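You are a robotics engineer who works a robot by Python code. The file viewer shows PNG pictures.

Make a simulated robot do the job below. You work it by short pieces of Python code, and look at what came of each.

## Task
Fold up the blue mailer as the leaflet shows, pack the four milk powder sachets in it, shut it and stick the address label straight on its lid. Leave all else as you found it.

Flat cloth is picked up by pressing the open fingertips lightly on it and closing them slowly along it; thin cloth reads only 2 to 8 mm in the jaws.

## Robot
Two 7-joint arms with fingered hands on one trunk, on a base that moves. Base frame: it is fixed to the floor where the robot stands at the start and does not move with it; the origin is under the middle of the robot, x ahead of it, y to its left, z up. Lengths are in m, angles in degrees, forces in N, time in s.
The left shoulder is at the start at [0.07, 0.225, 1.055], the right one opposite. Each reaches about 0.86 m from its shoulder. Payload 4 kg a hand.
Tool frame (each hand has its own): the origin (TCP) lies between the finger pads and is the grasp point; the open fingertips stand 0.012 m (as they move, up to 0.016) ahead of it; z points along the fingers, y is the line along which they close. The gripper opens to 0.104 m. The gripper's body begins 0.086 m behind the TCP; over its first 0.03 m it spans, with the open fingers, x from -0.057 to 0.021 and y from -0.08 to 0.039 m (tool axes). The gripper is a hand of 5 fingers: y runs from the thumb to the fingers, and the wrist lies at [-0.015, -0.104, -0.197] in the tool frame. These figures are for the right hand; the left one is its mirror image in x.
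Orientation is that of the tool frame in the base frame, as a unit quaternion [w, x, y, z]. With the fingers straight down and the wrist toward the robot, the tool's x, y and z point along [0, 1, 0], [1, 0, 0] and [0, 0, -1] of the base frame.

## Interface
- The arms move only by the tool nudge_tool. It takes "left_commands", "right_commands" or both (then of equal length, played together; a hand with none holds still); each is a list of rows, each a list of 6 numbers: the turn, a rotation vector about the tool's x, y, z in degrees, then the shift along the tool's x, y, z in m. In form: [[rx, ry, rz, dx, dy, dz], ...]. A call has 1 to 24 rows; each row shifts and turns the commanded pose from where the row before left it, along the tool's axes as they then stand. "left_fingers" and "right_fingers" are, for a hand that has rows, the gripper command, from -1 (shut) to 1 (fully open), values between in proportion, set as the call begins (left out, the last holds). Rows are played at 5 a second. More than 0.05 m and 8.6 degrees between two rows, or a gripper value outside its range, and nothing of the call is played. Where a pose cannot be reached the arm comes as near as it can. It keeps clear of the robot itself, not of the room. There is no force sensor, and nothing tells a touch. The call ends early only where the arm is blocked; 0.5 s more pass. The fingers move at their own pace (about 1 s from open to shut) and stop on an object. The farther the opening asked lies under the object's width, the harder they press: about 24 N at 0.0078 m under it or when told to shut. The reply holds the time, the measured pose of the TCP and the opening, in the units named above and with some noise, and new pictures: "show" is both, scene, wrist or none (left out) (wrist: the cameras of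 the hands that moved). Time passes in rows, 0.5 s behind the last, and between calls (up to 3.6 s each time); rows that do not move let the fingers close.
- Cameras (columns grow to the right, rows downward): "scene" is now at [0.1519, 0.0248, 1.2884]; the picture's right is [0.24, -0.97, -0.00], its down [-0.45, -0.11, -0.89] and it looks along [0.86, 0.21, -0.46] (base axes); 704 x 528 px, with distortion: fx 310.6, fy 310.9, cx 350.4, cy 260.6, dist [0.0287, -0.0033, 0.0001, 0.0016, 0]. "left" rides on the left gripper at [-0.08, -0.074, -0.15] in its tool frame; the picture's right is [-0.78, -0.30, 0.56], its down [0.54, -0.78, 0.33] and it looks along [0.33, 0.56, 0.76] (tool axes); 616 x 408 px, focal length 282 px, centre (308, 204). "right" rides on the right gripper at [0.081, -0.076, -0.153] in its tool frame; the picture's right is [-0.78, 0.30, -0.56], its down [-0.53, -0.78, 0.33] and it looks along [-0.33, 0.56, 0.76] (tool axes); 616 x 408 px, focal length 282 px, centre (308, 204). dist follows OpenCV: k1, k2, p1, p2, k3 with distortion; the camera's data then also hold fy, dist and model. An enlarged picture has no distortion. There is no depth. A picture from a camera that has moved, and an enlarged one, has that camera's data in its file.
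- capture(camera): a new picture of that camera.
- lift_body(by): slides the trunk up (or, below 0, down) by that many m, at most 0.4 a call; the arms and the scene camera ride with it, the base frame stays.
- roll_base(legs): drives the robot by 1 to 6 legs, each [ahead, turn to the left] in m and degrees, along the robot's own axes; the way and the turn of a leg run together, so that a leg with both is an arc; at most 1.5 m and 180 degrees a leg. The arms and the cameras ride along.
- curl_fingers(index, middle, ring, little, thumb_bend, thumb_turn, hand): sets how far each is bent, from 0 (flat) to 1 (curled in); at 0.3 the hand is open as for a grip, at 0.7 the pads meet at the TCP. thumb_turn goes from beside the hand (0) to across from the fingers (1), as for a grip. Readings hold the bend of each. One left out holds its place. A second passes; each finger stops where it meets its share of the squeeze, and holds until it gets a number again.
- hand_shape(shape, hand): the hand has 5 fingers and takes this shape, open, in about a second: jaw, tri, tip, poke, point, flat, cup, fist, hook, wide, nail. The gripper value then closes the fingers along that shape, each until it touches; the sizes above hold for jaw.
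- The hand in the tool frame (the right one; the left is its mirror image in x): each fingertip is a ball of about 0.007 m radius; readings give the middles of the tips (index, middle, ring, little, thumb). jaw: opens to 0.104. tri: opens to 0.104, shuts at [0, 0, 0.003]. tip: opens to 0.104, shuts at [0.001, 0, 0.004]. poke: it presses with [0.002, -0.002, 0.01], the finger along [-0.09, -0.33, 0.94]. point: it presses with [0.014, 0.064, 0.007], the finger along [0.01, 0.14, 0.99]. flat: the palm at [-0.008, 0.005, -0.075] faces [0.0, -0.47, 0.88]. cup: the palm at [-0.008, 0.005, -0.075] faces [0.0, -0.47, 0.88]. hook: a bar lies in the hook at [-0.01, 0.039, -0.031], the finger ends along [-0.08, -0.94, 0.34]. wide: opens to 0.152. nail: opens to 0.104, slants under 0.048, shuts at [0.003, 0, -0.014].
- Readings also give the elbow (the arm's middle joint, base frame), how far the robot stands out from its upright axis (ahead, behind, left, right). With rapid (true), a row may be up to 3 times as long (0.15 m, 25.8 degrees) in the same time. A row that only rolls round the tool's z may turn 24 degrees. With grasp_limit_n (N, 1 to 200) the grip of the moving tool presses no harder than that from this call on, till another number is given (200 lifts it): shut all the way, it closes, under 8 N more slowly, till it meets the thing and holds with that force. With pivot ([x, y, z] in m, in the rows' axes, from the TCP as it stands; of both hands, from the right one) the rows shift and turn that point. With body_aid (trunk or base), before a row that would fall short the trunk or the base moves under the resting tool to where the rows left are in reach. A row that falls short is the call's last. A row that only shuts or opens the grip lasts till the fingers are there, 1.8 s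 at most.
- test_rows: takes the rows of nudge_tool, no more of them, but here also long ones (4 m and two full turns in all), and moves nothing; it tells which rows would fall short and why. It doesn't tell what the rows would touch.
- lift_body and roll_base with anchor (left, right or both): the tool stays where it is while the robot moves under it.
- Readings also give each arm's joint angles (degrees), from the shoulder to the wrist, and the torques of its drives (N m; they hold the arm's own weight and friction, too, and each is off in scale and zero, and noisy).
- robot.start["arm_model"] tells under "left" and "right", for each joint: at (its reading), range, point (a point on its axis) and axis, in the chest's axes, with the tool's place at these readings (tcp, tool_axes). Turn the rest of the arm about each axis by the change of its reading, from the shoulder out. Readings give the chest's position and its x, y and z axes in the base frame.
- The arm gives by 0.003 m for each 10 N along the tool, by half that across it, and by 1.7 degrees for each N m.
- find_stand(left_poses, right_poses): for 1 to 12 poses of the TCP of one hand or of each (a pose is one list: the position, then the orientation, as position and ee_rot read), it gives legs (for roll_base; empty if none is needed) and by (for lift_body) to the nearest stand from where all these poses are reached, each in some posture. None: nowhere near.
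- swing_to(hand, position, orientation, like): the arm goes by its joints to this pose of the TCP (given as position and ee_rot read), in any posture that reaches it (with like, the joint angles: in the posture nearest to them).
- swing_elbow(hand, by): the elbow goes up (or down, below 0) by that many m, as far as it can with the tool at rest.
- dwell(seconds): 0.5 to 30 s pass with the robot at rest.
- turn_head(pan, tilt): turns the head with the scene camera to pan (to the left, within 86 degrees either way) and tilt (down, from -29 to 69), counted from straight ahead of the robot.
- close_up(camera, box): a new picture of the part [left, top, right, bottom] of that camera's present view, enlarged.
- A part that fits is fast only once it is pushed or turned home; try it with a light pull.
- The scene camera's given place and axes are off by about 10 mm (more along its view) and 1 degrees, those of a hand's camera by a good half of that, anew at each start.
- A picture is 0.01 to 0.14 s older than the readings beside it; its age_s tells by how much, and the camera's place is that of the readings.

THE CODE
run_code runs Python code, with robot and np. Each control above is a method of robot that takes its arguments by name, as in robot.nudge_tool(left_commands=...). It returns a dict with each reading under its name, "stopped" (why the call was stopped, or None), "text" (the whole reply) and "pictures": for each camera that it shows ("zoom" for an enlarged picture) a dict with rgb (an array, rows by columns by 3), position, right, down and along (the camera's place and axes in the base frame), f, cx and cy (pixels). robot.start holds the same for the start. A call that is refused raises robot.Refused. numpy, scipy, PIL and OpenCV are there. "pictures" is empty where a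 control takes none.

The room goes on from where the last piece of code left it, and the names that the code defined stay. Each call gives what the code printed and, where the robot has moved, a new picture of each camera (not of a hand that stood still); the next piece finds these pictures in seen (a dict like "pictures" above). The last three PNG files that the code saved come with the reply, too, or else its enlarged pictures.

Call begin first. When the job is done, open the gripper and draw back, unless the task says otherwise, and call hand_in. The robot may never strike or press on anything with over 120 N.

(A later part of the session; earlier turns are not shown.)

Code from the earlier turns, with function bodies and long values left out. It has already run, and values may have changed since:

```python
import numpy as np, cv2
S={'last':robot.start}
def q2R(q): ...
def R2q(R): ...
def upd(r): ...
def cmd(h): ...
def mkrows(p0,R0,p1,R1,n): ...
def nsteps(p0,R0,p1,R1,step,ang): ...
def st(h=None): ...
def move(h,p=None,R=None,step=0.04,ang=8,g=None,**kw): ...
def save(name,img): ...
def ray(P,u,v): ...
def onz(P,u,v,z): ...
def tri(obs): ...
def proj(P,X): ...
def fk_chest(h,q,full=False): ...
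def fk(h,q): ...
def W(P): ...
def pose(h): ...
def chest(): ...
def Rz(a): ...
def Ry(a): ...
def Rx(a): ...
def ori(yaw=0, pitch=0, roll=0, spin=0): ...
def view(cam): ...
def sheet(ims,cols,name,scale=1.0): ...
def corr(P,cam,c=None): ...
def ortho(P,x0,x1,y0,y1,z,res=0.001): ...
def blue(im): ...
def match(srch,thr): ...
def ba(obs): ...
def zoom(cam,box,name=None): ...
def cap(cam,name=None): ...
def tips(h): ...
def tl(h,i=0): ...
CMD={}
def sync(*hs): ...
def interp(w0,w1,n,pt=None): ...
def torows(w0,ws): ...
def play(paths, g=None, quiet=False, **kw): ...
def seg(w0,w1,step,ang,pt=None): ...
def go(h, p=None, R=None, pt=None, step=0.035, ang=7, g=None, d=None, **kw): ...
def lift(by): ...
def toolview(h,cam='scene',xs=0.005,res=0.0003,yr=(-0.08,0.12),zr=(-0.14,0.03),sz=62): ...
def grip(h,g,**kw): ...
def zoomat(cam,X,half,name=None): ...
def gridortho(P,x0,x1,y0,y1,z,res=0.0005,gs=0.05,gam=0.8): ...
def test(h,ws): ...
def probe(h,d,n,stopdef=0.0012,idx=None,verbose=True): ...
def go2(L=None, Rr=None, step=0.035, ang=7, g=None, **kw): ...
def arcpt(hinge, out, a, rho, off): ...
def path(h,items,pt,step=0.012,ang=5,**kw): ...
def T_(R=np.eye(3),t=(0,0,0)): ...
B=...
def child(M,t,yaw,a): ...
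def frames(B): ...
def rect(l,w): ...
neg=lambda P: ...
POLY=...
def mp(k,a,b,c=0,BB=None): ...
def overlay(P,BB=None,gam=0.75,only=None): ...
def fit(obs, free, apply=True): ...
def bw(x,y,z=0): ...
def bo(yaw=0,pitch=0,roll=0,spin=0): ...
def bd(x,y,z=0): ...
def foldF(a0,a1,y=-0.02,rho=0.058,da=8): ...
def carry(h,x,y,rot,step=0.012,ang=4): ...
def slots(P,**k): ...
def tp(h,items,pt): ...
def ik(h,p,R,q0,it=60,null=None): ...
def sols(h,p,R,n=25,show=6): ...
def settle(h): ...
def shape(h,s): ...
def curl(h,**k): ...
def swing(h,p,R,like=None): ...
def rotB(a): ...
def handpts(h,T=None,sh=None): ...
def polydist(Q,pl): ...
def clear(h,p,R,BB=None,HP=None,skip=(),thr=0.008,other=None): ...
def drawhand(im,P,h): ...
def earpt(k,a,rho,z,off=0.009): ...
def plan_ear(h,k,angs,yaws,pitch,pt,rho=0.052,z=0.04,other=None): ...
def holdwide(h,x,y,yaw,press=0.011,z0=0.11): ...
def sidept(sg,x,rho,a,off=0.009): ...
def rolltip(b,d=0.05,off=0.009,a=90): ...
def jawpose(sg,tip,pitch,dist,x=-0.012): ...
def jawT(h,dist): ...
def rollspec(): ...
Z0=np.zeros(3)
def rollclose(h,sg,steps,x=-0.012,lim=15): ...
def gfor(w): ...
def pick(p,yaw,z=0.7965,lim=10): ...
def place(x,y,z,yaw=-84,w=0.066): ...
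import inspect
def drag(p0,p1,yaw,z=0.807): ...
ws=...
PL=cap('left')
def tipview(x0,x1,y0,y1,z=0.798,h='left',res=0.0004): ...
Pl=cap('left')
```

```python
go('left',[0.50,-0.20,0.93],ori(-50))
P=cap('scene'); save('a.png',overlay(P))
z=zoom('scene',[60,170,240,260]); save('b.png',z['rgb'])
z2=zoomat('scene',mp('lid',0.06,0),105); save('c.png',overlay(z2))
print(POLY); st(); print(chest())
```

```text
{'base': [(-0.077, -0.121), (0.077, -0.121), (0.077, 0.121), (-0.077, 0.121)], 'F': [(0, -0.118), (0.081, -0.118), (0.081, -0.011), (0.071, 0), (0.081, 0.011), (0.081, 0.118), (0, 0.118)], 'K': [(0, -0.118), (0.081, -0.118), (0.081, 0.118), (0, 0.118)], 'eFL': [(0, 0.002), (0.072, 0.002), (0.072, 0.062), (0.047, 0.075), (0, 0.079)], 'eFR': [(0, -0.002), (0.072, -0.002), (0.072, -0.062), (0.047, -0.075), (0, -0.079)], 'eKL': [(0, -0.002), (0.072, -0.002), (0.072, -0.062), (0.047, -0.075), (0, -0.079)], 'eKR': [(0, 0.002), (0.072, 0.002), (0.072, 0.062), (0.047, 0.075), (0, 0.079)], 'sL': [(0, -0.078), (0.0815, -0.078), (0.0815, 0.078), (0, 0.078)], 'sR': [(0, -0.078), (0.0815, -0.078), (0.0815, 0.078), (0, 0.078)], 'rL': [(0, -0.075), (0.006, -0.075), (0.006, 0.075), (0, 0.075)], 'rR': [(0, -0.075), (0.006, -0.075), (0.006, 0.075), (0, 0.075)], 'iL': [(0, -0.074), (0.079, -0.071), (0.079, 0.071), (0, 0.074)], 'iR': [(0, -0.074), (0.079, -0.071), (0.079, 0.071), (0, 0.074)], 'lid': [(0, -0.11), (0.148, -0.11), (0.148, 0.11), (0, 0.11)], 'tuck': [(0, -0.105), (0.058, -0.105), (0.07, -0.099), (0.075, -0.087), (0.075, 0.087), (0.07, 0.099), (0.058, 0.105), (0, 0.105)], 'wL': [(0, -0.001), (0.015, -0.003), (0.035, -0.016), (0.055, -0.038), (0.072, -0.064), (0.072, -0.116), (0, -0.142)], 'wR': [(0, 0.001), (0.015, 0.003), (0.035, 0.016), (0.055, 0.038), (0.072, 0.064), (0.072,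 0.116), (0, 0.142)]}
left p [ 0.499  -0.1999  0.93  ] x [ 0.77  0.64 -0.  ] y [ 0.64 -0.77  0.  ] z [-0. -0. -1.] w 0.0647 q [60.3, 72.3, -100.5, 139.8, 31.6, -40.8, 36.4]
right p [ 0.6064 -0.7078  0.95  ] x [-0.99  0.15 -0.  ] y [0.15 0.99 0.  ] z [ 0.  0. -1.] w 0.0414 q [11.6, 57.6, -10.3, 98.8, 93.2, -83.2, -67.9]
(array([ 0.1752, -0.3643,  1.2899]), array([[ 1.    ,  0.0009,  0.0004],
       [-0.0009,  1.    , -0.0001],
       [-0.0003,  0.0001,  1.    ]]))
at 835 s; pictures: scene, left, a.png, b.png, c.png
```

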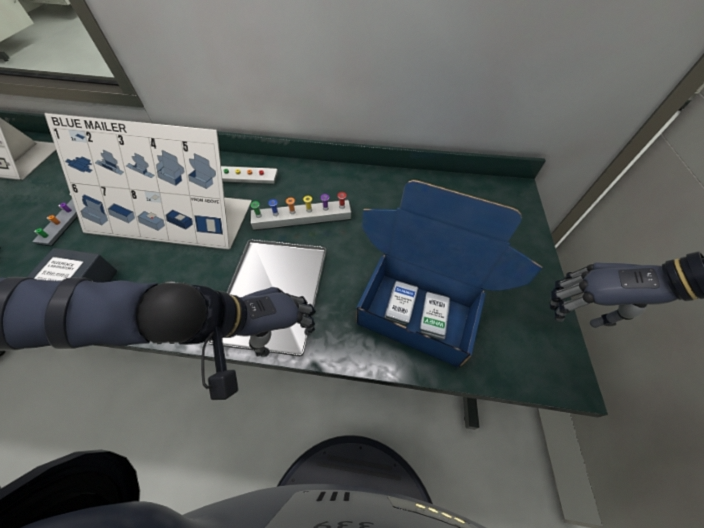

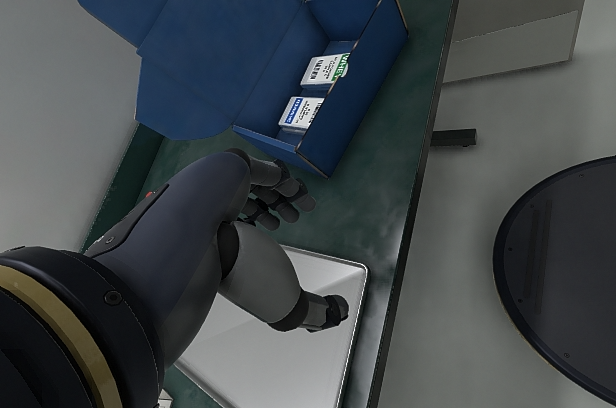

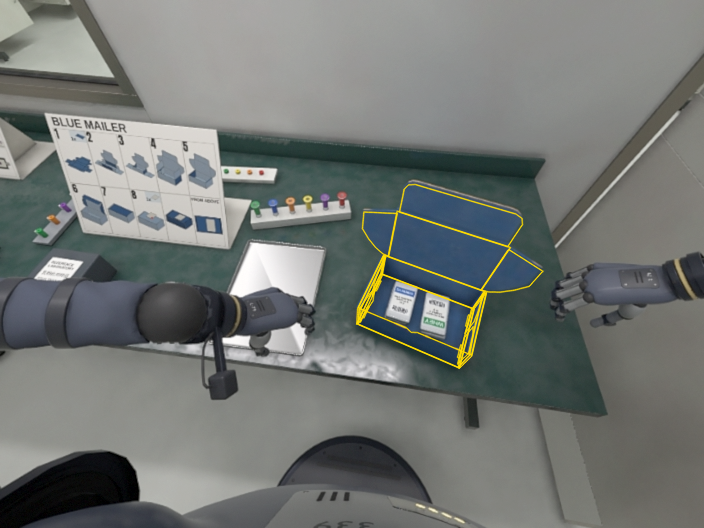

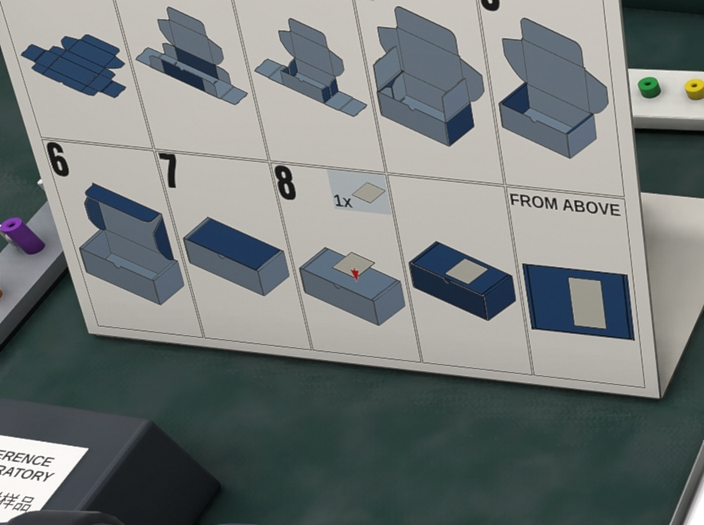

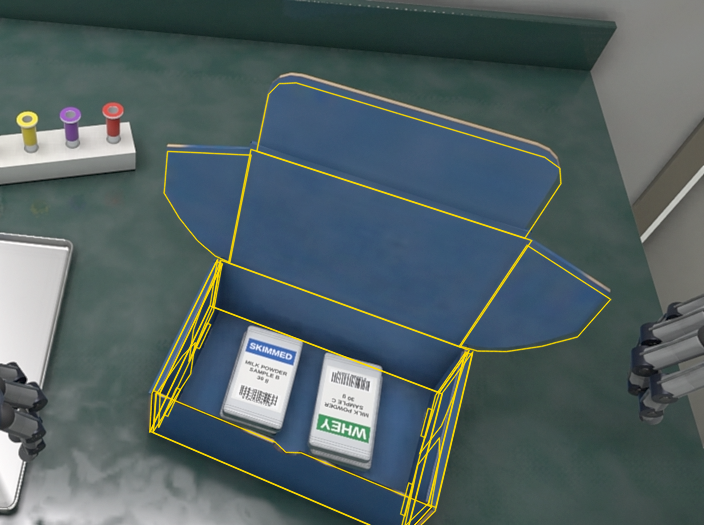

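```python
go('right',d=[-0.02,-0.03,0.05])
shape('left','point'); shape('right','point')
print(tl('left',0),tl('right',0),S['last']['left_fingertips'],S['last']['right_fingertips'])
print(robot.start['arm_model']['left'] if False else [ (j['range']) for j in robot.start['arm_model']['left']['joints']] if 'joints' in robot.start['arm_model']['left'] else robot.start['arm_model']['left'].keys())
```

```text
[-0.0142  0.062   0.    ] [ 0.0139  0.0631 -0.0003] [[-0.0142, 0.062, 0.0], [0.0103, -0.0075, -0.058], [0.0257, -0.0099, -0.0623], [0.0375, -0.0095, -0.0665], [-0.018, 0.0309, -0.0264]] [[0.0139, 0.0631, -0.0003], [-0.0101, -0.0066, -0.0566], [-0.0248, -0.0102, -0.0631], [-0.0369, -0.0099, -0.0674], [0.0177, 0.0313, -0.0271]]
dict_keys(['at', 'range', 'point', 'axis', 'slides', 'tcp', 'tool_axes'])
at 842 s; pictures: scene, right, left
```

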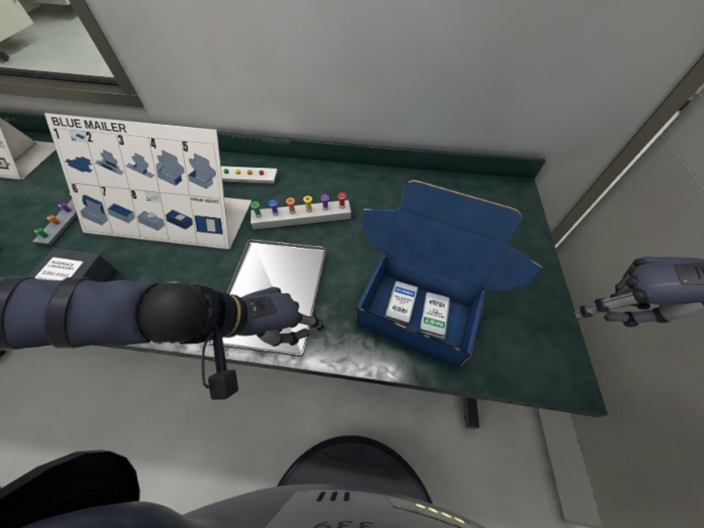

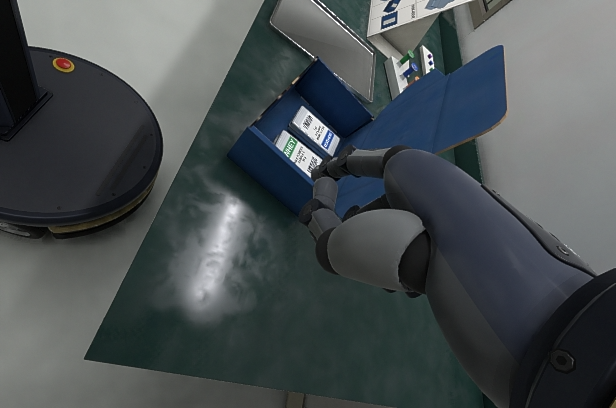

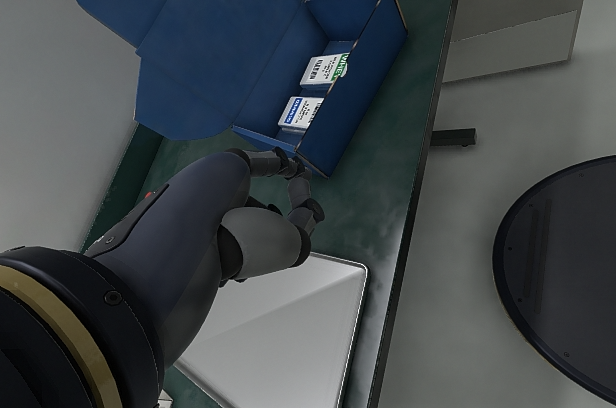

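```python
PR=cap('right'); PL=cap('left'); PS=zoomat('scene',mp('lid',0.08,0),90)
zr=zoom('right',[220,20,520,220]); zl=zoom('left',[60,0,420,240])
save('a.png',overlay(zr)); save('b.png',overlay(zl)); save('c.png',overlay(PS))
print(robot.start['arm_model']['left']['range'],robot.start['arm_model']['right']['range'])
```

```text
[[-66.0, 170.0], [-23.0, 147.0], [-147.0, 147.0], [2.0, 144.0], [-164.0, 164.0], [-115.0, 115.0], [-172.0, 172.0]] [[-66.0, 170.0], [-23.0, 147.0], [-147.0, 147.0], [2.0, 144.0], [-164.0, 164.0], [-115.0, 115.0], [-172.0, 172.0]]
at 842 s; pictures: a.png, b.png, c.png
```

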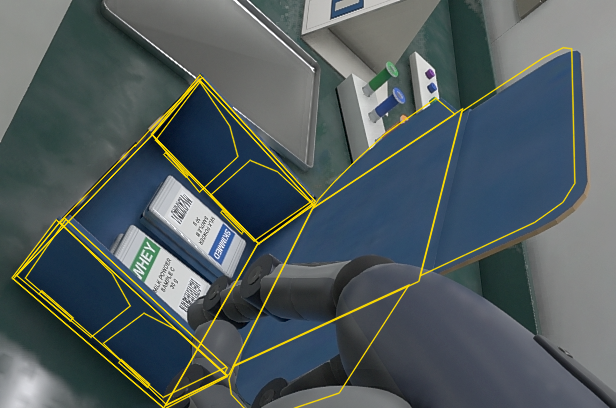

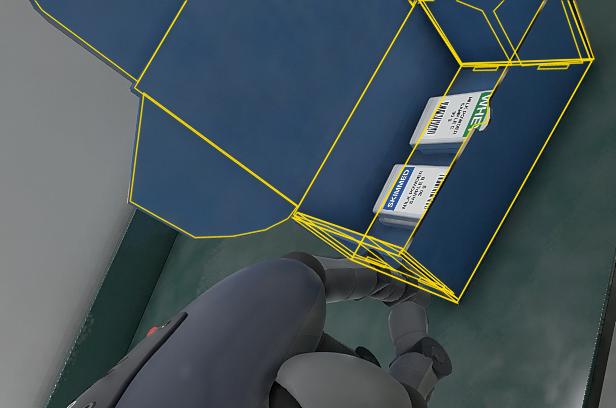

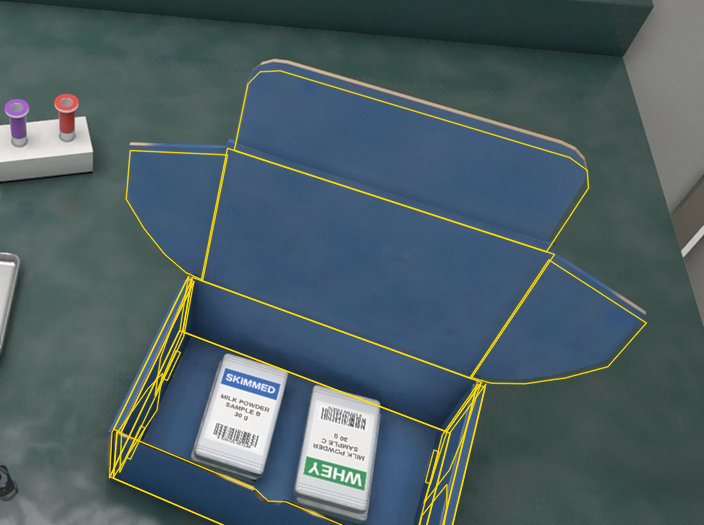

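```python
src=inspect.getsource(frames).replace('(0.148,0,0)','(0.151,0,0)'); exec(src)
POLY['lid']=[(0,-0.11),(0.151,-0.11),(0.151,0.11),(0,0.11)]
POLY['wL']=POLY['wL'][:-2]+[(0.072,-0.119),(0,-0.145)]; POLY['wR']=POLY['wR'][:-2]+[(0.072,0.119),(0,0.145)]
B['lid']=-2.3
def BBw(**k): b=dict(B); b.update(k); return b
tL=tl('left',0); tR=tl('right',0); HL=handpts('left'); HR=handpts('right')
RL=bo(-30,56); stopP=mp('lid',0.108,0.0,0.0095)
itL=[(bw(-0.13,0.13,0.2),RL),(mp('lid',0.108,0.01,0.04),RL),(stopP,RL)]
print(tp('left',itL,tL)[:200]); 
for p,R in itL: print(clear('left',p-R@tL,R,BB=BBw(tuck=100),HP=HL))
def RRo(roll,pitch=15): # right finger from the right, tip leading toward the robot
    return Rz(B['rot'])@Ry(roll)@ori(90,pitch)
itR=[(bw(0.06,-0.22,0.34),RRo(12)),(bw(0.125,-0.10,0.34),RRo(12)),(bw(0.125,-0.0,0.33),RRo(12)),(mp('tuck',0.056,0,-0.025),RRo(12))]
arc=[(mp('tuck',0.056,0,-0.009,BBw(tuck=a)),RRo(12-12*a/90)) for a in range(0,101,10)]
print(tp('right',itR+arc[::2],tR)[:300])
for (p,R),a in zip(itR+arc,[0]*4+list(range(0,101,10))): print(a,clear('right',p-R@tR,R,BB=BBw(tuck=a),HP=HR,other=((stopP-RL@tL,RL),HL)))
print(RRo(12)[:,2])
```

```text
every row is in reach
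left fingertips at the last pose, as now bent (base frame): [[0.806, -0.314, 0.973], [0.748, -0.245, 0.947], [0.753, -0.23, 0.947], [0.756, -0.217, 0.949], [0.771, -0.294, 0.961]
[]
['tuck-i1 7']
['lid-i3 1', 'tuck-palm -0']
every row is in reach
right fingertips at the last pose, as now bent (base frame): [[0.762, -0.311, 1.015], [0.779, -0.395, 1.053], [0.793, -0.401, 1.058], [0.805, -0.403, 1.063], [0.755, -0.348, 1.033]]
0 []
0 []
0 []
0 []
0 ['tuck-t2 -3']
10 ['tuck-t2 -0']
20 ['tuck-i3 1']
30 ['tuck-i3 1']
40 ['tuck-i3 1']
50 ['tuck-i3 1']
60 ['tuck-i3 1']
70 ['tuck-i3 1']
80 ['tuck-i3 1']
90 ['tuck-i3 1']
100 ['tuck-i3 1', 'hands i3-i1 23']
[-0.1191  0.3052 -0.9448]
at 842 s; pictures: scene
```

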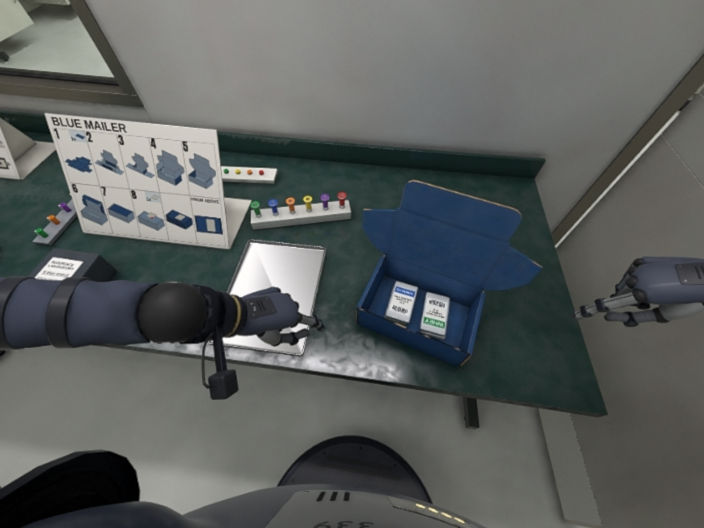

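```python
RL=bo(-25,63); stopP=mp('lid',0.098,0.0,0.0095)
itL=[(bw(-0.13,0.13,0.19),RL),(mp('lid',0.098,0.01,0.04),RL),(stopP,RL)]
print(tp('left',itL,tL)[:100].split('\n')[0]); 
for p,R in itL: print(clear('left',p-R@tL,R,BB=BBw(tuck=100),HP=HL,thr=0.012))
itR=[(bw(0.06,-0.22,0.345),RRo(10,0)),(bw(0.125,-0.10,0.345),RRo(18,0)),(bw(0.125,-0.0,0.335),RRo(20,0)),(mp('tuck',0.058,0,-0.025),RRo(20,0))]
def tarc(a): return (mp('tuck',0.058,0,-0.009,BBw(tuck=a)),RRo(20-20*min(a,80)/80,0))
arc=[tarc(a) for a in range(0,101,10)]
print(tp('right',itR+arc[::2],tR)[:300].split('\n')[0])
for (p,R),a in zip(itR+arc,[0]*4+list(range(0,101,10))): print(a,clear('right',p-R@tR,R,BB=BBw(tuck=a),HP=HR,skip=['i3'],other=((stopP-RL@tL,RL),HL)))
print(CMD['right'][0]+CMD['right'][1]@tR, itR[0][0])
```

```text
every row is in reach
[]
[]
['F-wrist 8', 'eFL-wrist 11', 'sL-wrist 10', 'rL-wrist 9', 'iL-wrist 9', 'lid-i3 1']
every row is in reach
0 []
0 []
0 []
0 []
0 ['tuck-i2 6']
10 ['tuck-i2 8']
20 []
30 []
40 []
50 []
60 []
70 []
80 []
90 []
100 []
[ 0.5829 -0.6722  1.0019] [ 0.6465 -0.6812  1.127 ]
at 842 s; pictures: scene
```

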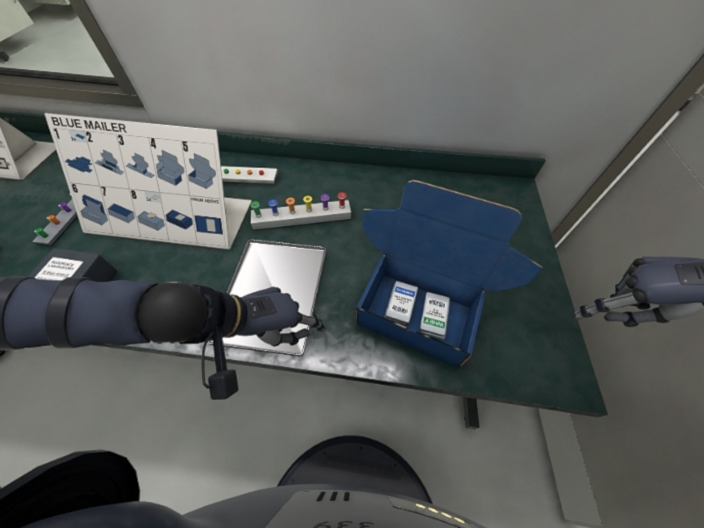

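```python
def chk(h,items,pt,HP=None,BB=None,thr=0.008,skip=(),n=5,other=None):
    HP=HP or handpts(h); pt=np.array(pt); w0=CMD[h]; out=[]
    for k,(p,R) in enumerate(items):
        w1=(np.array(p,float)-R@pt,R)
        for p_,R_ in interp(w0,w1,n,pt):
            c=clear(h,p_,R_,BB=BB,HP=HP,thr=thr,skip=skip,other=other)
            if c: out.append((k,c))
        w0=w1
    t=tp(h,items,pt); print(h,t.split('\n')[0][:200] if t.startswith('every') else t[:600],out); return t.startswith('every') and not out
RL=bo(-25,58); stopP=mp('lid',0.104,0.0,0.0095)
print(clear('left',stopP-RL@tL,RL,BB=BBw(tuck=95),HP=HL,thr=0.016))
itL=[(bw(-0.13,0.13,0.20),RL),(mp('lid',0.104,0.005,0.025),RL)]
itR=[(np.array([0.59,-0.69,1.11]),RRo(5,0))]+itR[:3]
if chk('left',itL,tL) and chk('right',itR,tR):
    path('right',itR,tR,step=0.03,ang=7); path('left',itL,tL,step=0.03,ang=7); st()
PS=zoomat('scene',mp('lid',0.08,0),100); save('c.png',overlay(PS,only=['lid','tuck','wL','wR','F']))
```

```text
['lid-i3 2', 'tuck-palm 13']
left every row is in reach []
right every row is in reach []
left p [ 0.6944 -0.4344  0.9164] x [ 0.67  0.75 -0.  ] y [ 0.4  -0.35  0.85] z [ 0.63 -0.56 -0.53] w 0.06 q [24.2, 24.4, -68.5, 90.3, -98.7, -24.5, 131.9]
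right p [ 0.7652 -0.5527  1.1118] x [-0.9   0.27  0.34] y [ 0.28  0.96 -0.  ] z [-0.33  0.09 -0.94] w 0.0001 q [69.0, 29.4, -41.6, 59.8, 94.6, -100.0, -39.7]
at 850 s; pictures: scene, right, left, c.png
```

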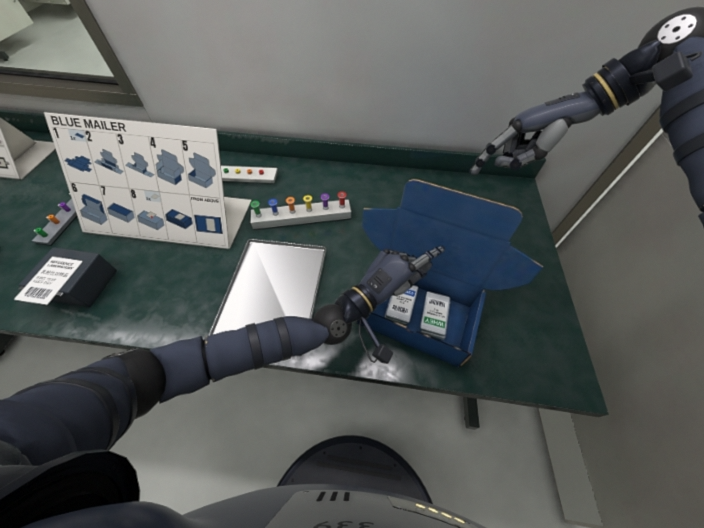

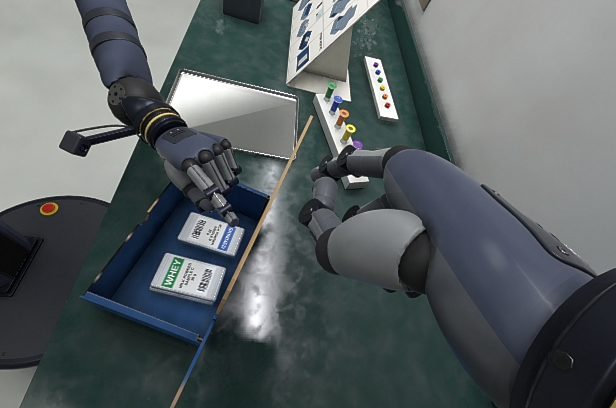

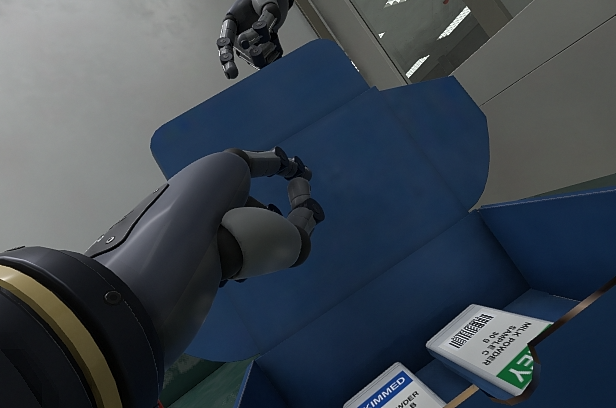

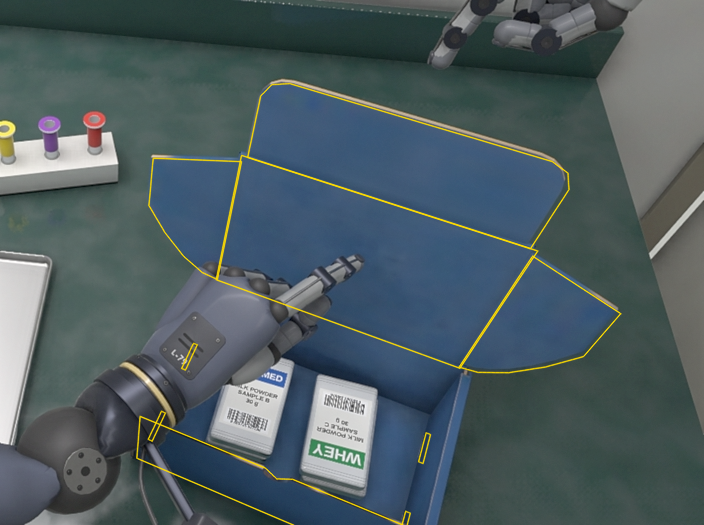

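```python
go('left',stopP,RL,pt=tL,step=0.008)
path('right',[(mp('tuck',0.058,0,-0.025),RRo(20,0))],tR,step=0.02)
path('right',[tarc(a) for a in range(0,51,10)],tR,step=0.008)
PR=cap('right'); save('a.png',overlay(PR,BBw(tuck=50),only=['lid','tuck','wL','wR','F']))
```

```text
at 855 s; pictures: scene, right, left, a.png
```

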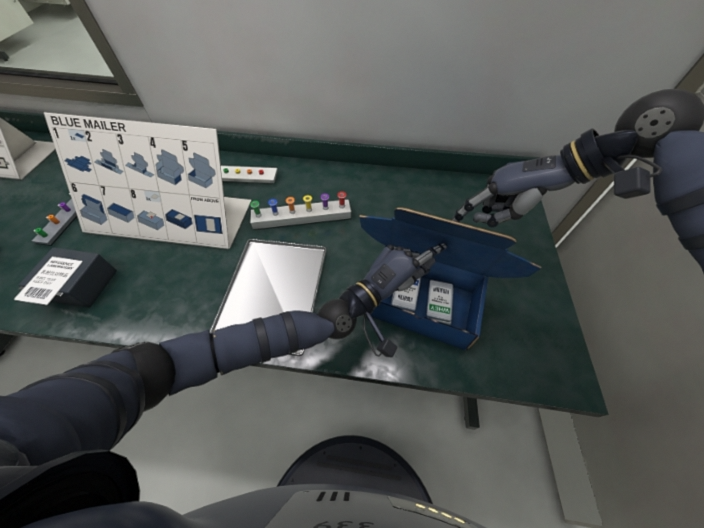

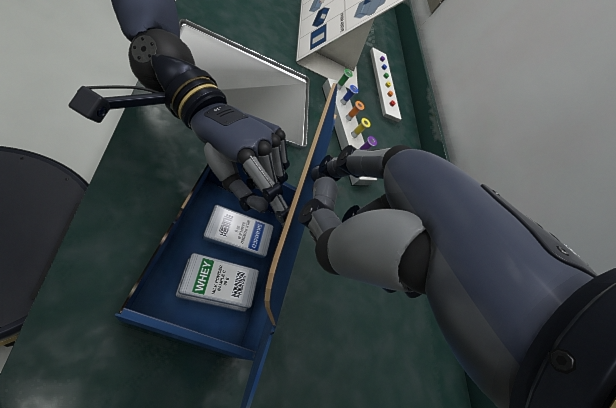

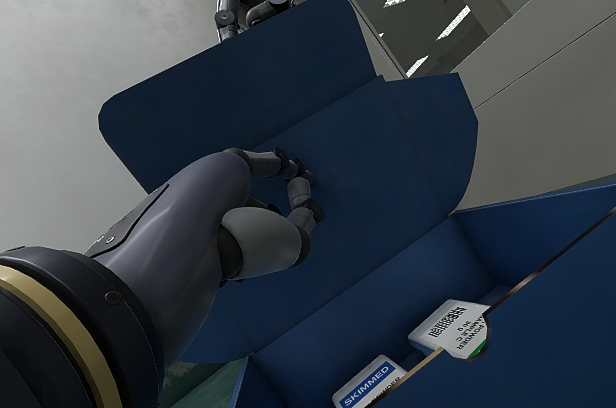

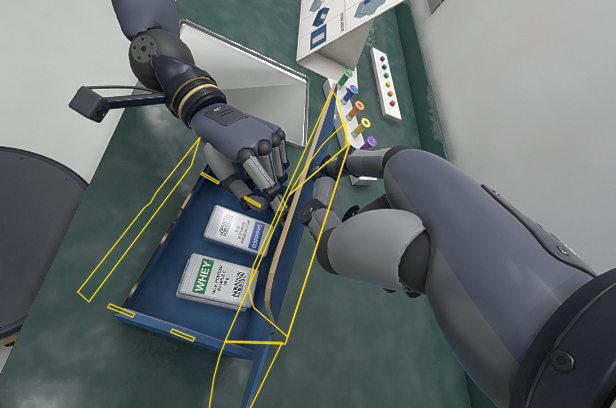

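```python
PS=zoomat('scene',mp('lid',0.04,0),95); save('a.png',(255*(PS['rgb']/255.)**0.7).astype(np.uint8))
PR=cap('right'); save('b.png',(255*(PR['rgb']/255.)**0.7).astype(np.uint8))
PL=cap('left'); save('c.png',(255*(PL['rgb']/255.)**0.6).astype(np.uint8))
```

```text
at 855 s; pictures: a.png, b.png, c.png
```

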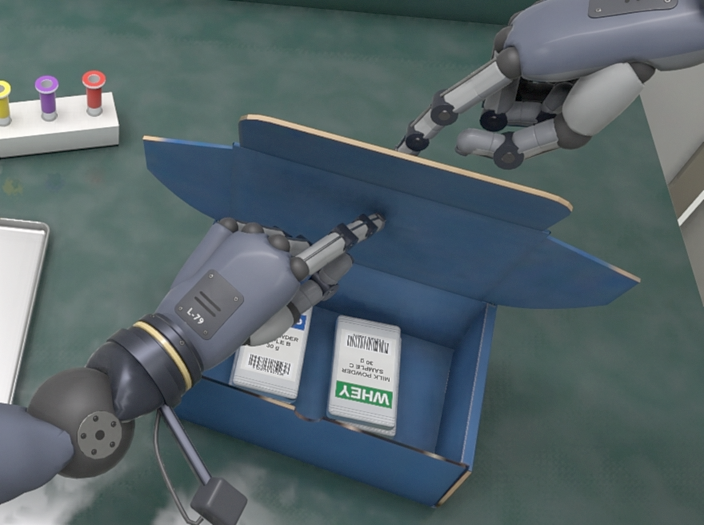

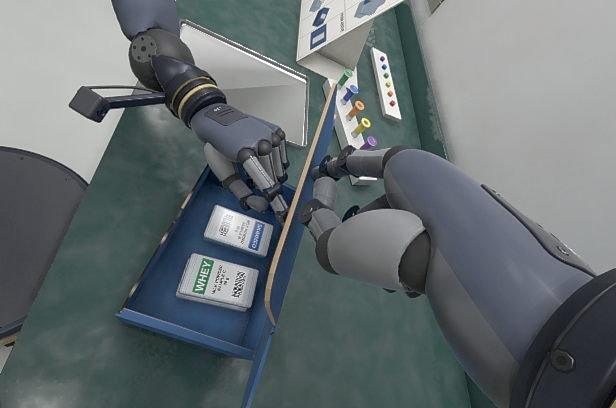

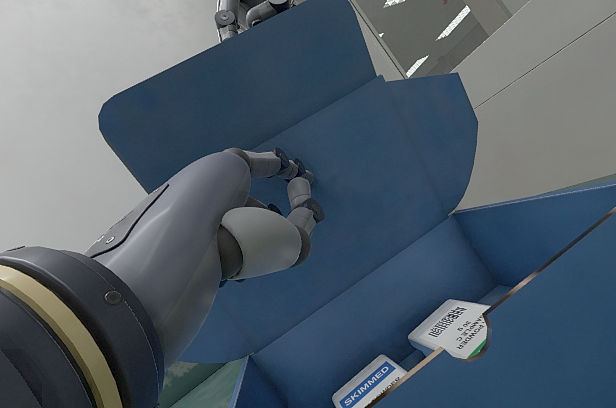

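```python
obs=[(PS,'wL',0.072,-0.119,145,138),(PS,'wR',0.072,0.119,640,281),(PS,'F',0.081,0.118,466,466),(PS,'F',0.081,-0.011,297,413),(PS,'F',0.081,0.011,322,420),
(PL,'wR',0.072,0.119,457,73),(PL,'lid',0,-0.11,450,215),(PL,'lid',0,0.11,249,356),(PL,'tuck',0.075,0.087,114,96),(PS,'tuck',0.075,0.087,255,117),(PS,'tuck',0.075,-0.087,556,199)]
fit(obs,['x','y','rot','lid','tuck'])
o=['lid','tuck','wL','wR','F']
save('a.png',overlay(PS,only=o)); save('b.png',overlay(PR,only=o)); save('c.png',overlay(PL,only=o))
def loc(X,k='base',BB=None):
    f=frames(BB or B)[k]; return (np.array(X)-f[:3,3])@f[:3,:3]
print(loc(tips('left')[0],'lid'),loc(tips('right')[0],'tuck'))
```

```text
{'x': 0.6844, 'y': -0.4637, 'rot': -12.9062, 'lid': 17.1675, 'tuck': 11.5705} res mm [-0.7 -0.8  0.6 -1.9 -0.   1.9 -2.1 -2.3  0.6 -0.2 -3.  -4.8 -3.5 -0.3  5.  -5.1 -8.2 -4.2  7.3  0.5 -1.8 -2.1]
[ 0.1084 -0.0012  0.0119] [ 0.0548 -0.0013 -0.0072]
at 855 s; pictures: a.png, b.png, c.png
```

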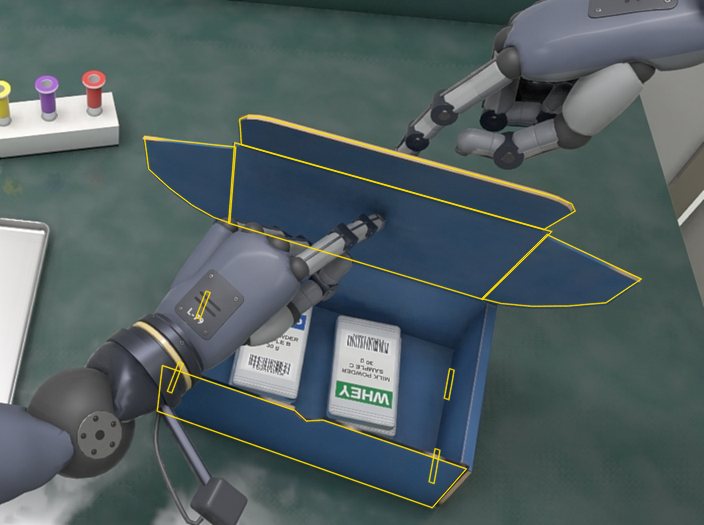

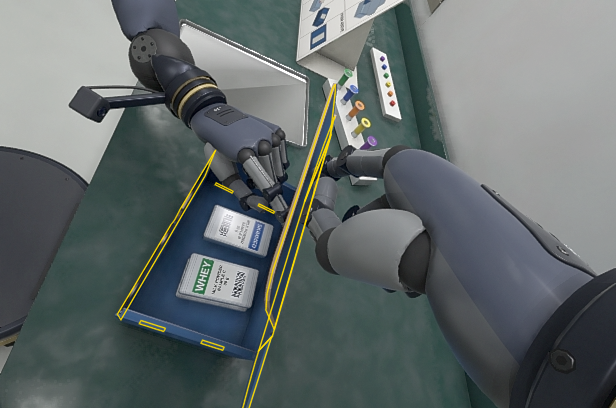

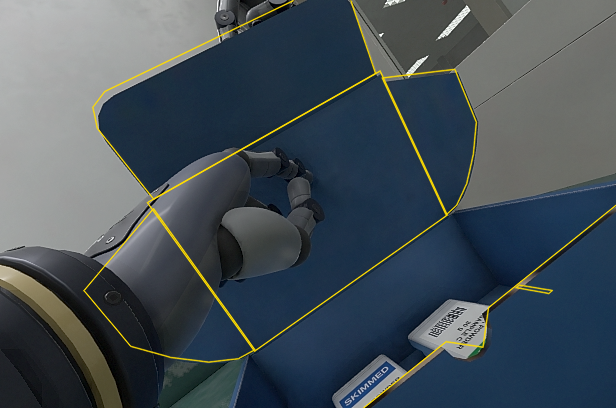

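```python
B['lid']=18; B['tuck']=12
pL=tips('left')[0]; RL0=CMD['left'][1]
for nm,p,R in [('now',pL,RL0)]+[('y%d p%d b%.3f'%(y,pi,b),mp('lid',b,0,0.0105),bo(y,pi)) for y,pi,b in [(-30,66,0.108),(-40,68,0.108),(-30,66,0.095),(-40,66,0.09),(-45,60,0.085),(-30,58,0.085)]]:
    print(nm,[ (a,clear('left',p-R@tL,R,BB=BBw(tuck=a),HP=HL,skip=['i3'],thr=0.004)) for a in (60,70,80,90)])
```

```text
now [(60, []), (70, []), (80, ['tuck-palm 4']), (90, ['tuck-palm -9'])]
y-30 p66 b0.108 [(60, []), (70, []), (80, []), (90, [])]
y-40 p68 b0.108 [(60, ['F-wrist 0', 'eFL-wrist 2', 'sL-wrist -2', 'rL-wrist -1', 'iL-wrist 2']), (70, ['F-wrist 0', 'eFL-wrist 2', 'sL-wrist -2', 'rL-wrist -1', 'iL-wrist 2']), (80, ['F-wrist 0', 'eFL-wrist 2', 'sL-wrist -2', 'rL-wrist -1', 'iL-wrist 2']), (90, ['F-wrist 0', 'eFL-wrist 2', 'sL-wrist -2', 'rL-wrist -1', 'iL-wrist 2'])]
y-30 p66 b0.095 [(60, ['F-wrist -1', 'eFL-wrist 0', 'sL-wrist -3', 'rL-wrist -1', 'iL-wrist -0']), (70, ['F-wrist -1', 'eFL-wrist 0', 'sL-wrist -3', 'rL-wrist -1', 'iL-wrist -0']), (80, ['F-wrist -1', 'eFL-wrist 0', 'sL-wrist -3', 'rL-wrist -1', 'iL-wrist -0']), (90, ['F-wrist -1', 'eFL-wrist 0', 'sL-wrist -3', 'rL-wrist -1', 'iL-wrist -0'])]
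y-40 p66 b0.090 [(60, ['F-wrist -8', 'eFL-wrist -6', 'sL-wrist -10', 'rL-wrist -10', 'iL-wrist -6']), (70, ['F-wrist -8', 'eFL-wrist -6', 'sL-wrist -10', 'rL-wrist -10', 'iL-wrist -6']), (80, ['F-wrist -8', 'eFL-wrist -6', 'sL-wrist -10', 'rL-wrist -10', 'iL-wrist -6']), (90, ['F-wrist -8', 'eFL-wrist -6', 'sL-wrist -10', 'rL-wrist -10', 'iL-wrist -6'])]
y-45 p60 b0.085 [(60, []), (70, []), (80, []), (90, [])]
y-30 p58 b0.085 [(60, []), (70, []), (80, []), (90, [])]
at 855 s; pictures: none, as the robot has not moved
```

```python
pLc=CMD['left'][0]+CMD['left'][1]@tL
R=bo(-22,65); print(clear('left',pLc-R@tL,R,BB=BBw(tuck=90),HP=HL,skip=['i3'],thr=0.012))
go('left',pLc,R,pt=tL,ang=3)
pR=CMD['right'][0]+CMD['right'][1]@tR; q=loc(pR,'tuck'); print(q)
def tarc(a): return (mp('tuck',0.056,q[1],q[2],BBw(tuck=a)),RRo(max(0,7.5-7.5*(a-12)/30),0))
print([clear('right',p-R@tR,R,BB=BBw(tuck=a),HP=HR,skip=['i3']) for a in (20,45,90) for p,R in [tarc(a)]])
path('right',[tarc(a) for a in (20,28,36,45)],tR,step=0.006)
def look(o=['lid','tuck','wL','wR','F'],BB=None,X=None,half=95):
    global PS,PR,PL
    PS=zoomat('scene',mp('lid',0.04,0) if X is None else X,half); PR=cap('right'); PL=cap('left')
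    save('a.png',overlay(PS,BB,only=o,gam=0.7)); save('b.png',overlay(PR,BB,only=o,gam=0.7)); save('c.png',overlay(PL,BB,only=o,gam=0.6))
B['tuck']=45; look()
```

```text
['lid-i2 10', 'tuck-palm -1']
[ 0.0546 -0.0004 -0.0098]
[[], [], []]
at 858 s; pictures: scene, right, left, a.png, b.png, c.png
```

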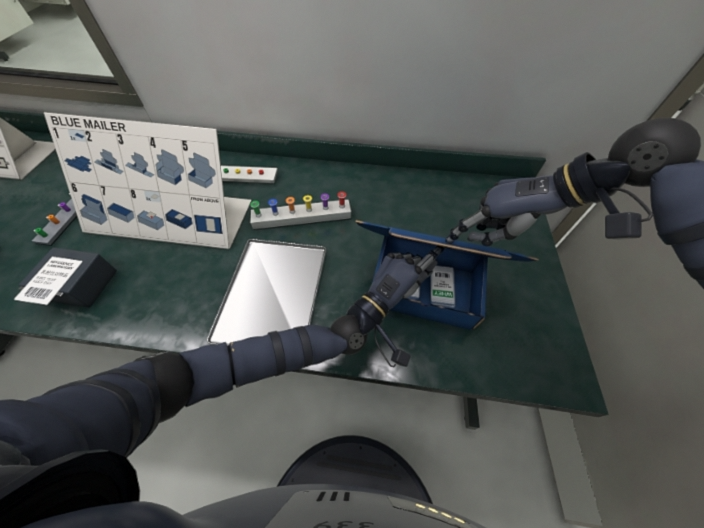

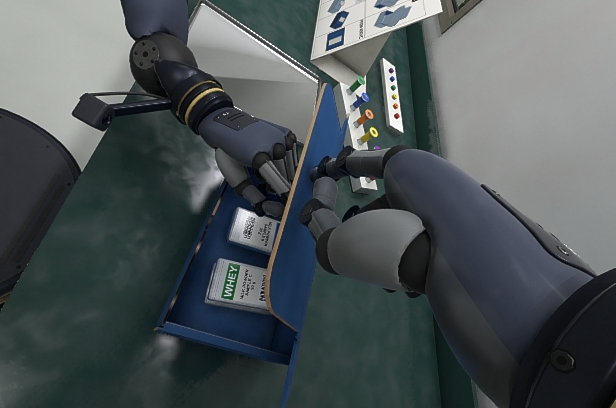

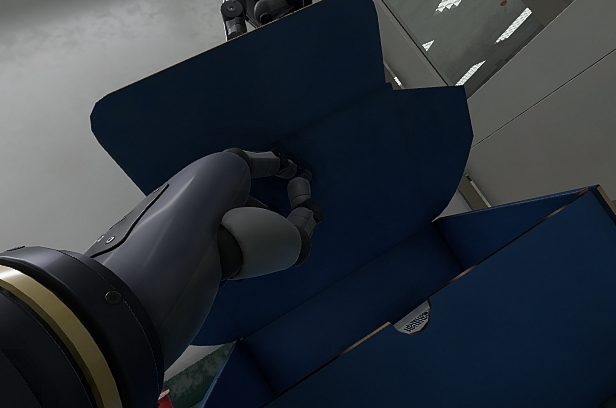

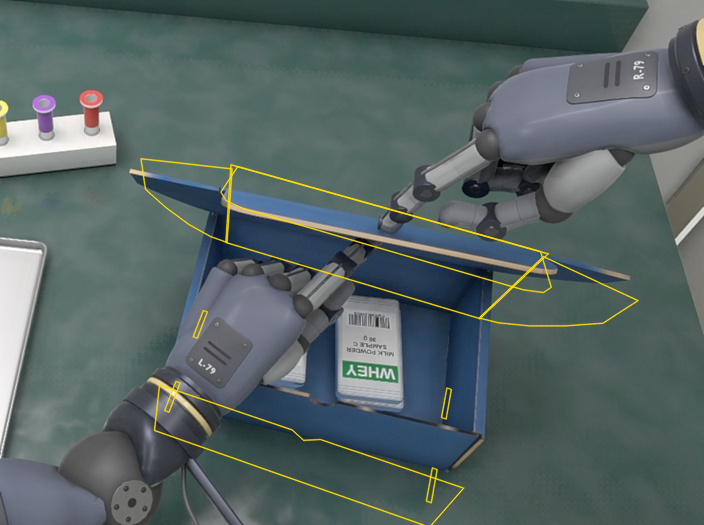

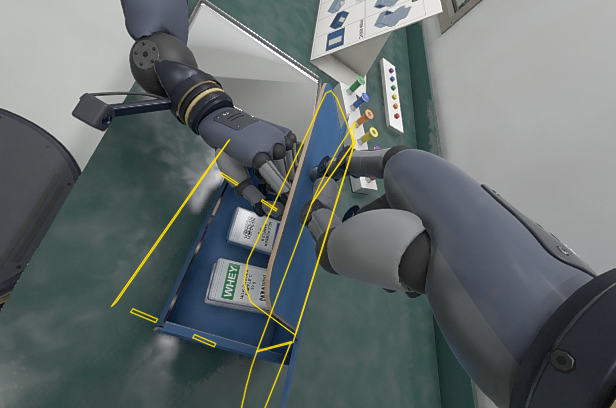

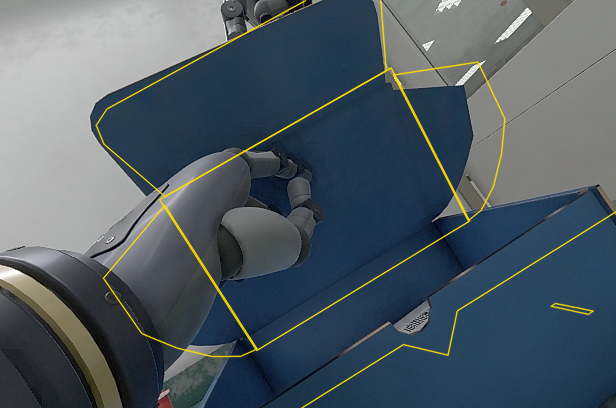

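```python
obs=[(PS,'wL',0.072,-0.119,131,172),(PS,'wR',0.072,0.119,630,279),(PS,'F',0.081,0.118,480,437),(PS,'F',0.0,0.118,451,468),(PS,'F',0.081,-0.011,328,402),(PS,'F',0.081,0.011,352,407),
(PL,'wR',0.072,0.119,464,86),(PL,'lid',0,-0.11,433,222),(PL,'lid',0,0.11,238,341),(PL,'tuck',0.075,0.087,110,93),(PL,'F',0.081,0.118,592,187),(PS,'tuck',0.075,0.087,232,207),(PS,'tuck',0.075,-0.087,537,272)]
fit(obs,['x','y','rot','lid','tuck','z','ty'],apply=False)
fit(obs,['x','y','rot','lid','tuck'])
print(loc(tips('left')[0],'lid'),loc(tips('right')[0],'tuck'))
look()
```

```text
{'x': 0.7235, 'y': -0.4713, 'rot': -5.76, 'lid': 29.8477, 'tuck': 17.7858, 'z': 0.7863, 'ty': -4.2149} res mm [ -0.4   5.3   0.1  -4.8   1.7  -2.4  -2.9   1.9 -12.3  -3.7  -8.9  -2.8  -2.   -0.9  -0.6   1.8   9.7  -2.3  -2.6  -1.9   2.4  -2.6  12.5   4.9   1.6  -1.6]
{'x': 0.716, 'y': -0.4705, 'rot': -5.5124, 'lid': 31.722, 'tuck': 18.6387} res mm [ -0.2   8.8  -4.6  -3.1   2.6  -1.7  -2.2   8.7 -11.9  -2.6  -8.4  -1.8   0.8   8.7   5.9  11.2  14.2   9.    3.9   6.7   3.2  -5.1  12.9   4.7  -0.8  -3. ]
[ 0.1266 -0.0031  0.0103] [ 0.0644  0.0027 -0.0094]
at 858 s; pictures: a.png, b.png, c.png
```

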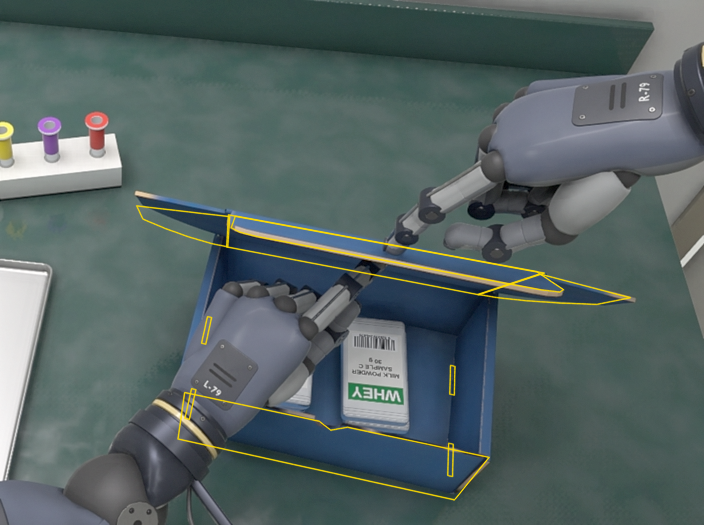

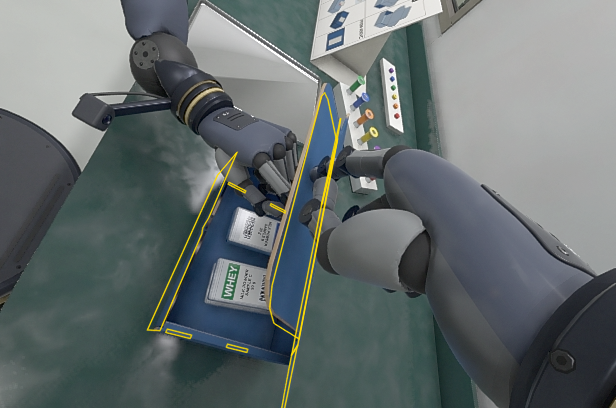

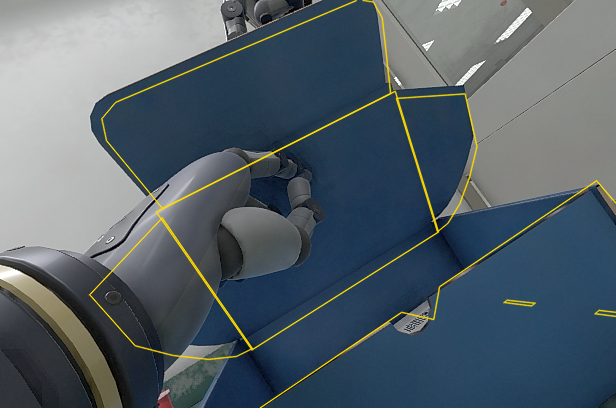

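```python
n=-frames(B)['tuck'][:3,2]
go('right',d=n*0.03+bd(0.015,0,0),step=0.006)
go('left',d=bd(-0.015,0.004,-0.008),step=0.005)
go('right',d=[0,-0.03,0.06],step=0.02)
PS=zoomat('scene',mp('lid',0.04,0),95); save('a.png',(255*(PS['rgb']/255.)**0.7).astype(np.uint8))
```

```text
at 863 s; pictures: scene, right, left, a.png
```

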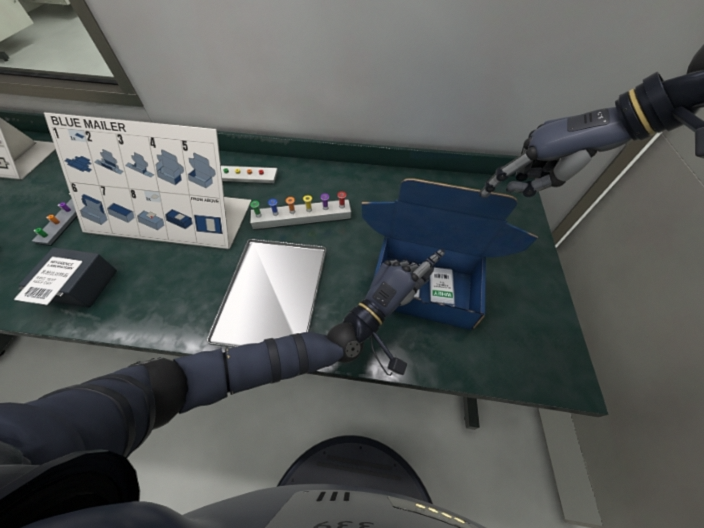

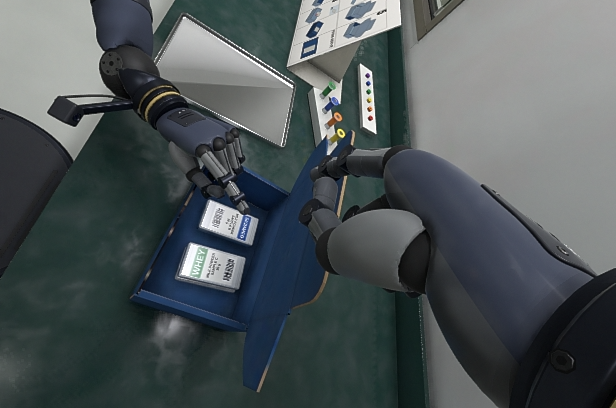

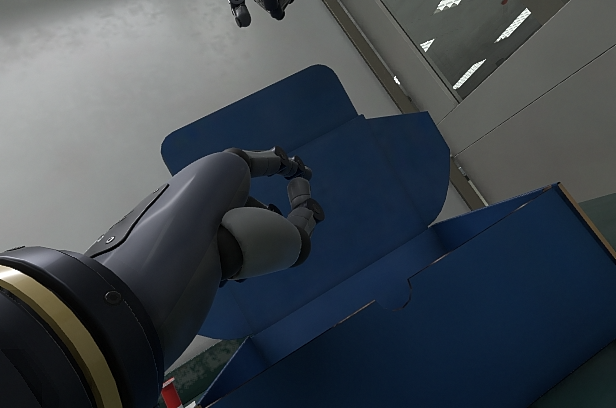

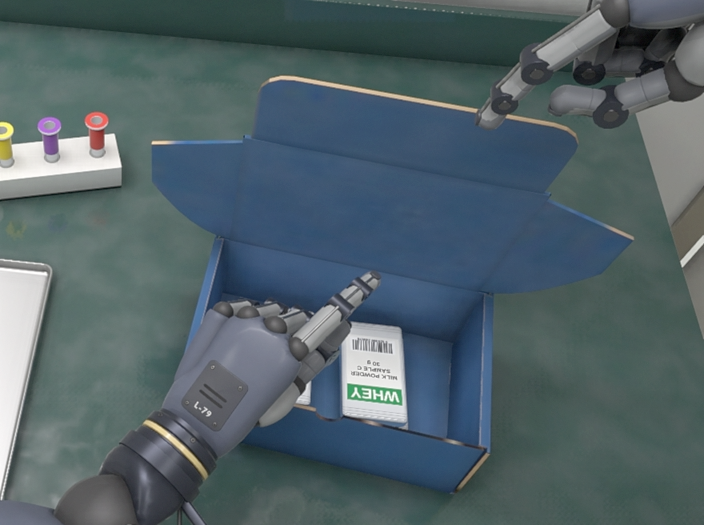

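```python
PL=cap('left'); PR=cap('right')
obs=[(PS,'wL',0.072,-0.119,153,143),(PS,'wR',0.072,0.119,633,239),(PS,'F',0.081,0.118,485,451),(PS,'F',0.0,0.118,453,490),(PS,'F',0.081,-0.011,317,410),(PS,'F',0.081,0.011,340,416),
(PL,'wR',0.072,0.119,428,111),(PL,'lid',0,-0.11,428,228),(PL,'lid',0,0.11,249,336),(PL,'F',0.081,0.118,557,183),(PS,'tuck',0.075,0.087,279,78),(PS,'tuck',0.075,-0.087,560,127),(PR,'wR',0.072,0.119,258,390),(PS,'lid',0.151,0.11,245,138),(PS,'lid',0.151,-0.11,550,196)]
fit(obs,['x','y','rot','lid','tuck','K','F'],apply=False)
fit(obs,['x','y','rot','lid','tuck'])
look()
```

```text
{'x': 0.7263, 'y': -0.4691, 'rot': -6.6076, 'lid': 6.8377, 'tuck': 3.2328, 'K': 92.1685, 'F': 88.7694} res mm [-2.9  2.1 -0.7 -1.1 -1.5 -0.7 -3.3 -0.2 -1.8  1.3  2.3  1.7 -2.7 -2.4 -0.  -0.   3.6 -0.4 -1.6  0.3  4.9  0.8  0.2  0.3 -1.1  2.9 -2.1 -0.5 -0.5 -1.1]
{'x': 0.7237, 'y': -0.4689, 'rot': -6.5954, 'lid': 11.1273, 'tuck': 2.0342} res mm [-2.8  2.1 -0.8 -1.2 -1.4 -1.1 -3.3  2.5 -1.7  1.   2.5  1.3 -2.6 -1.9 -1.1  0.3  4.  -1.  -2.   0.4  5.   0.9  0.2  0.3 -0.8  3.1 -2.1 -0.2 -0.6 -0.8]
at 863 s; pictures: a.png, b.png, c.png
```

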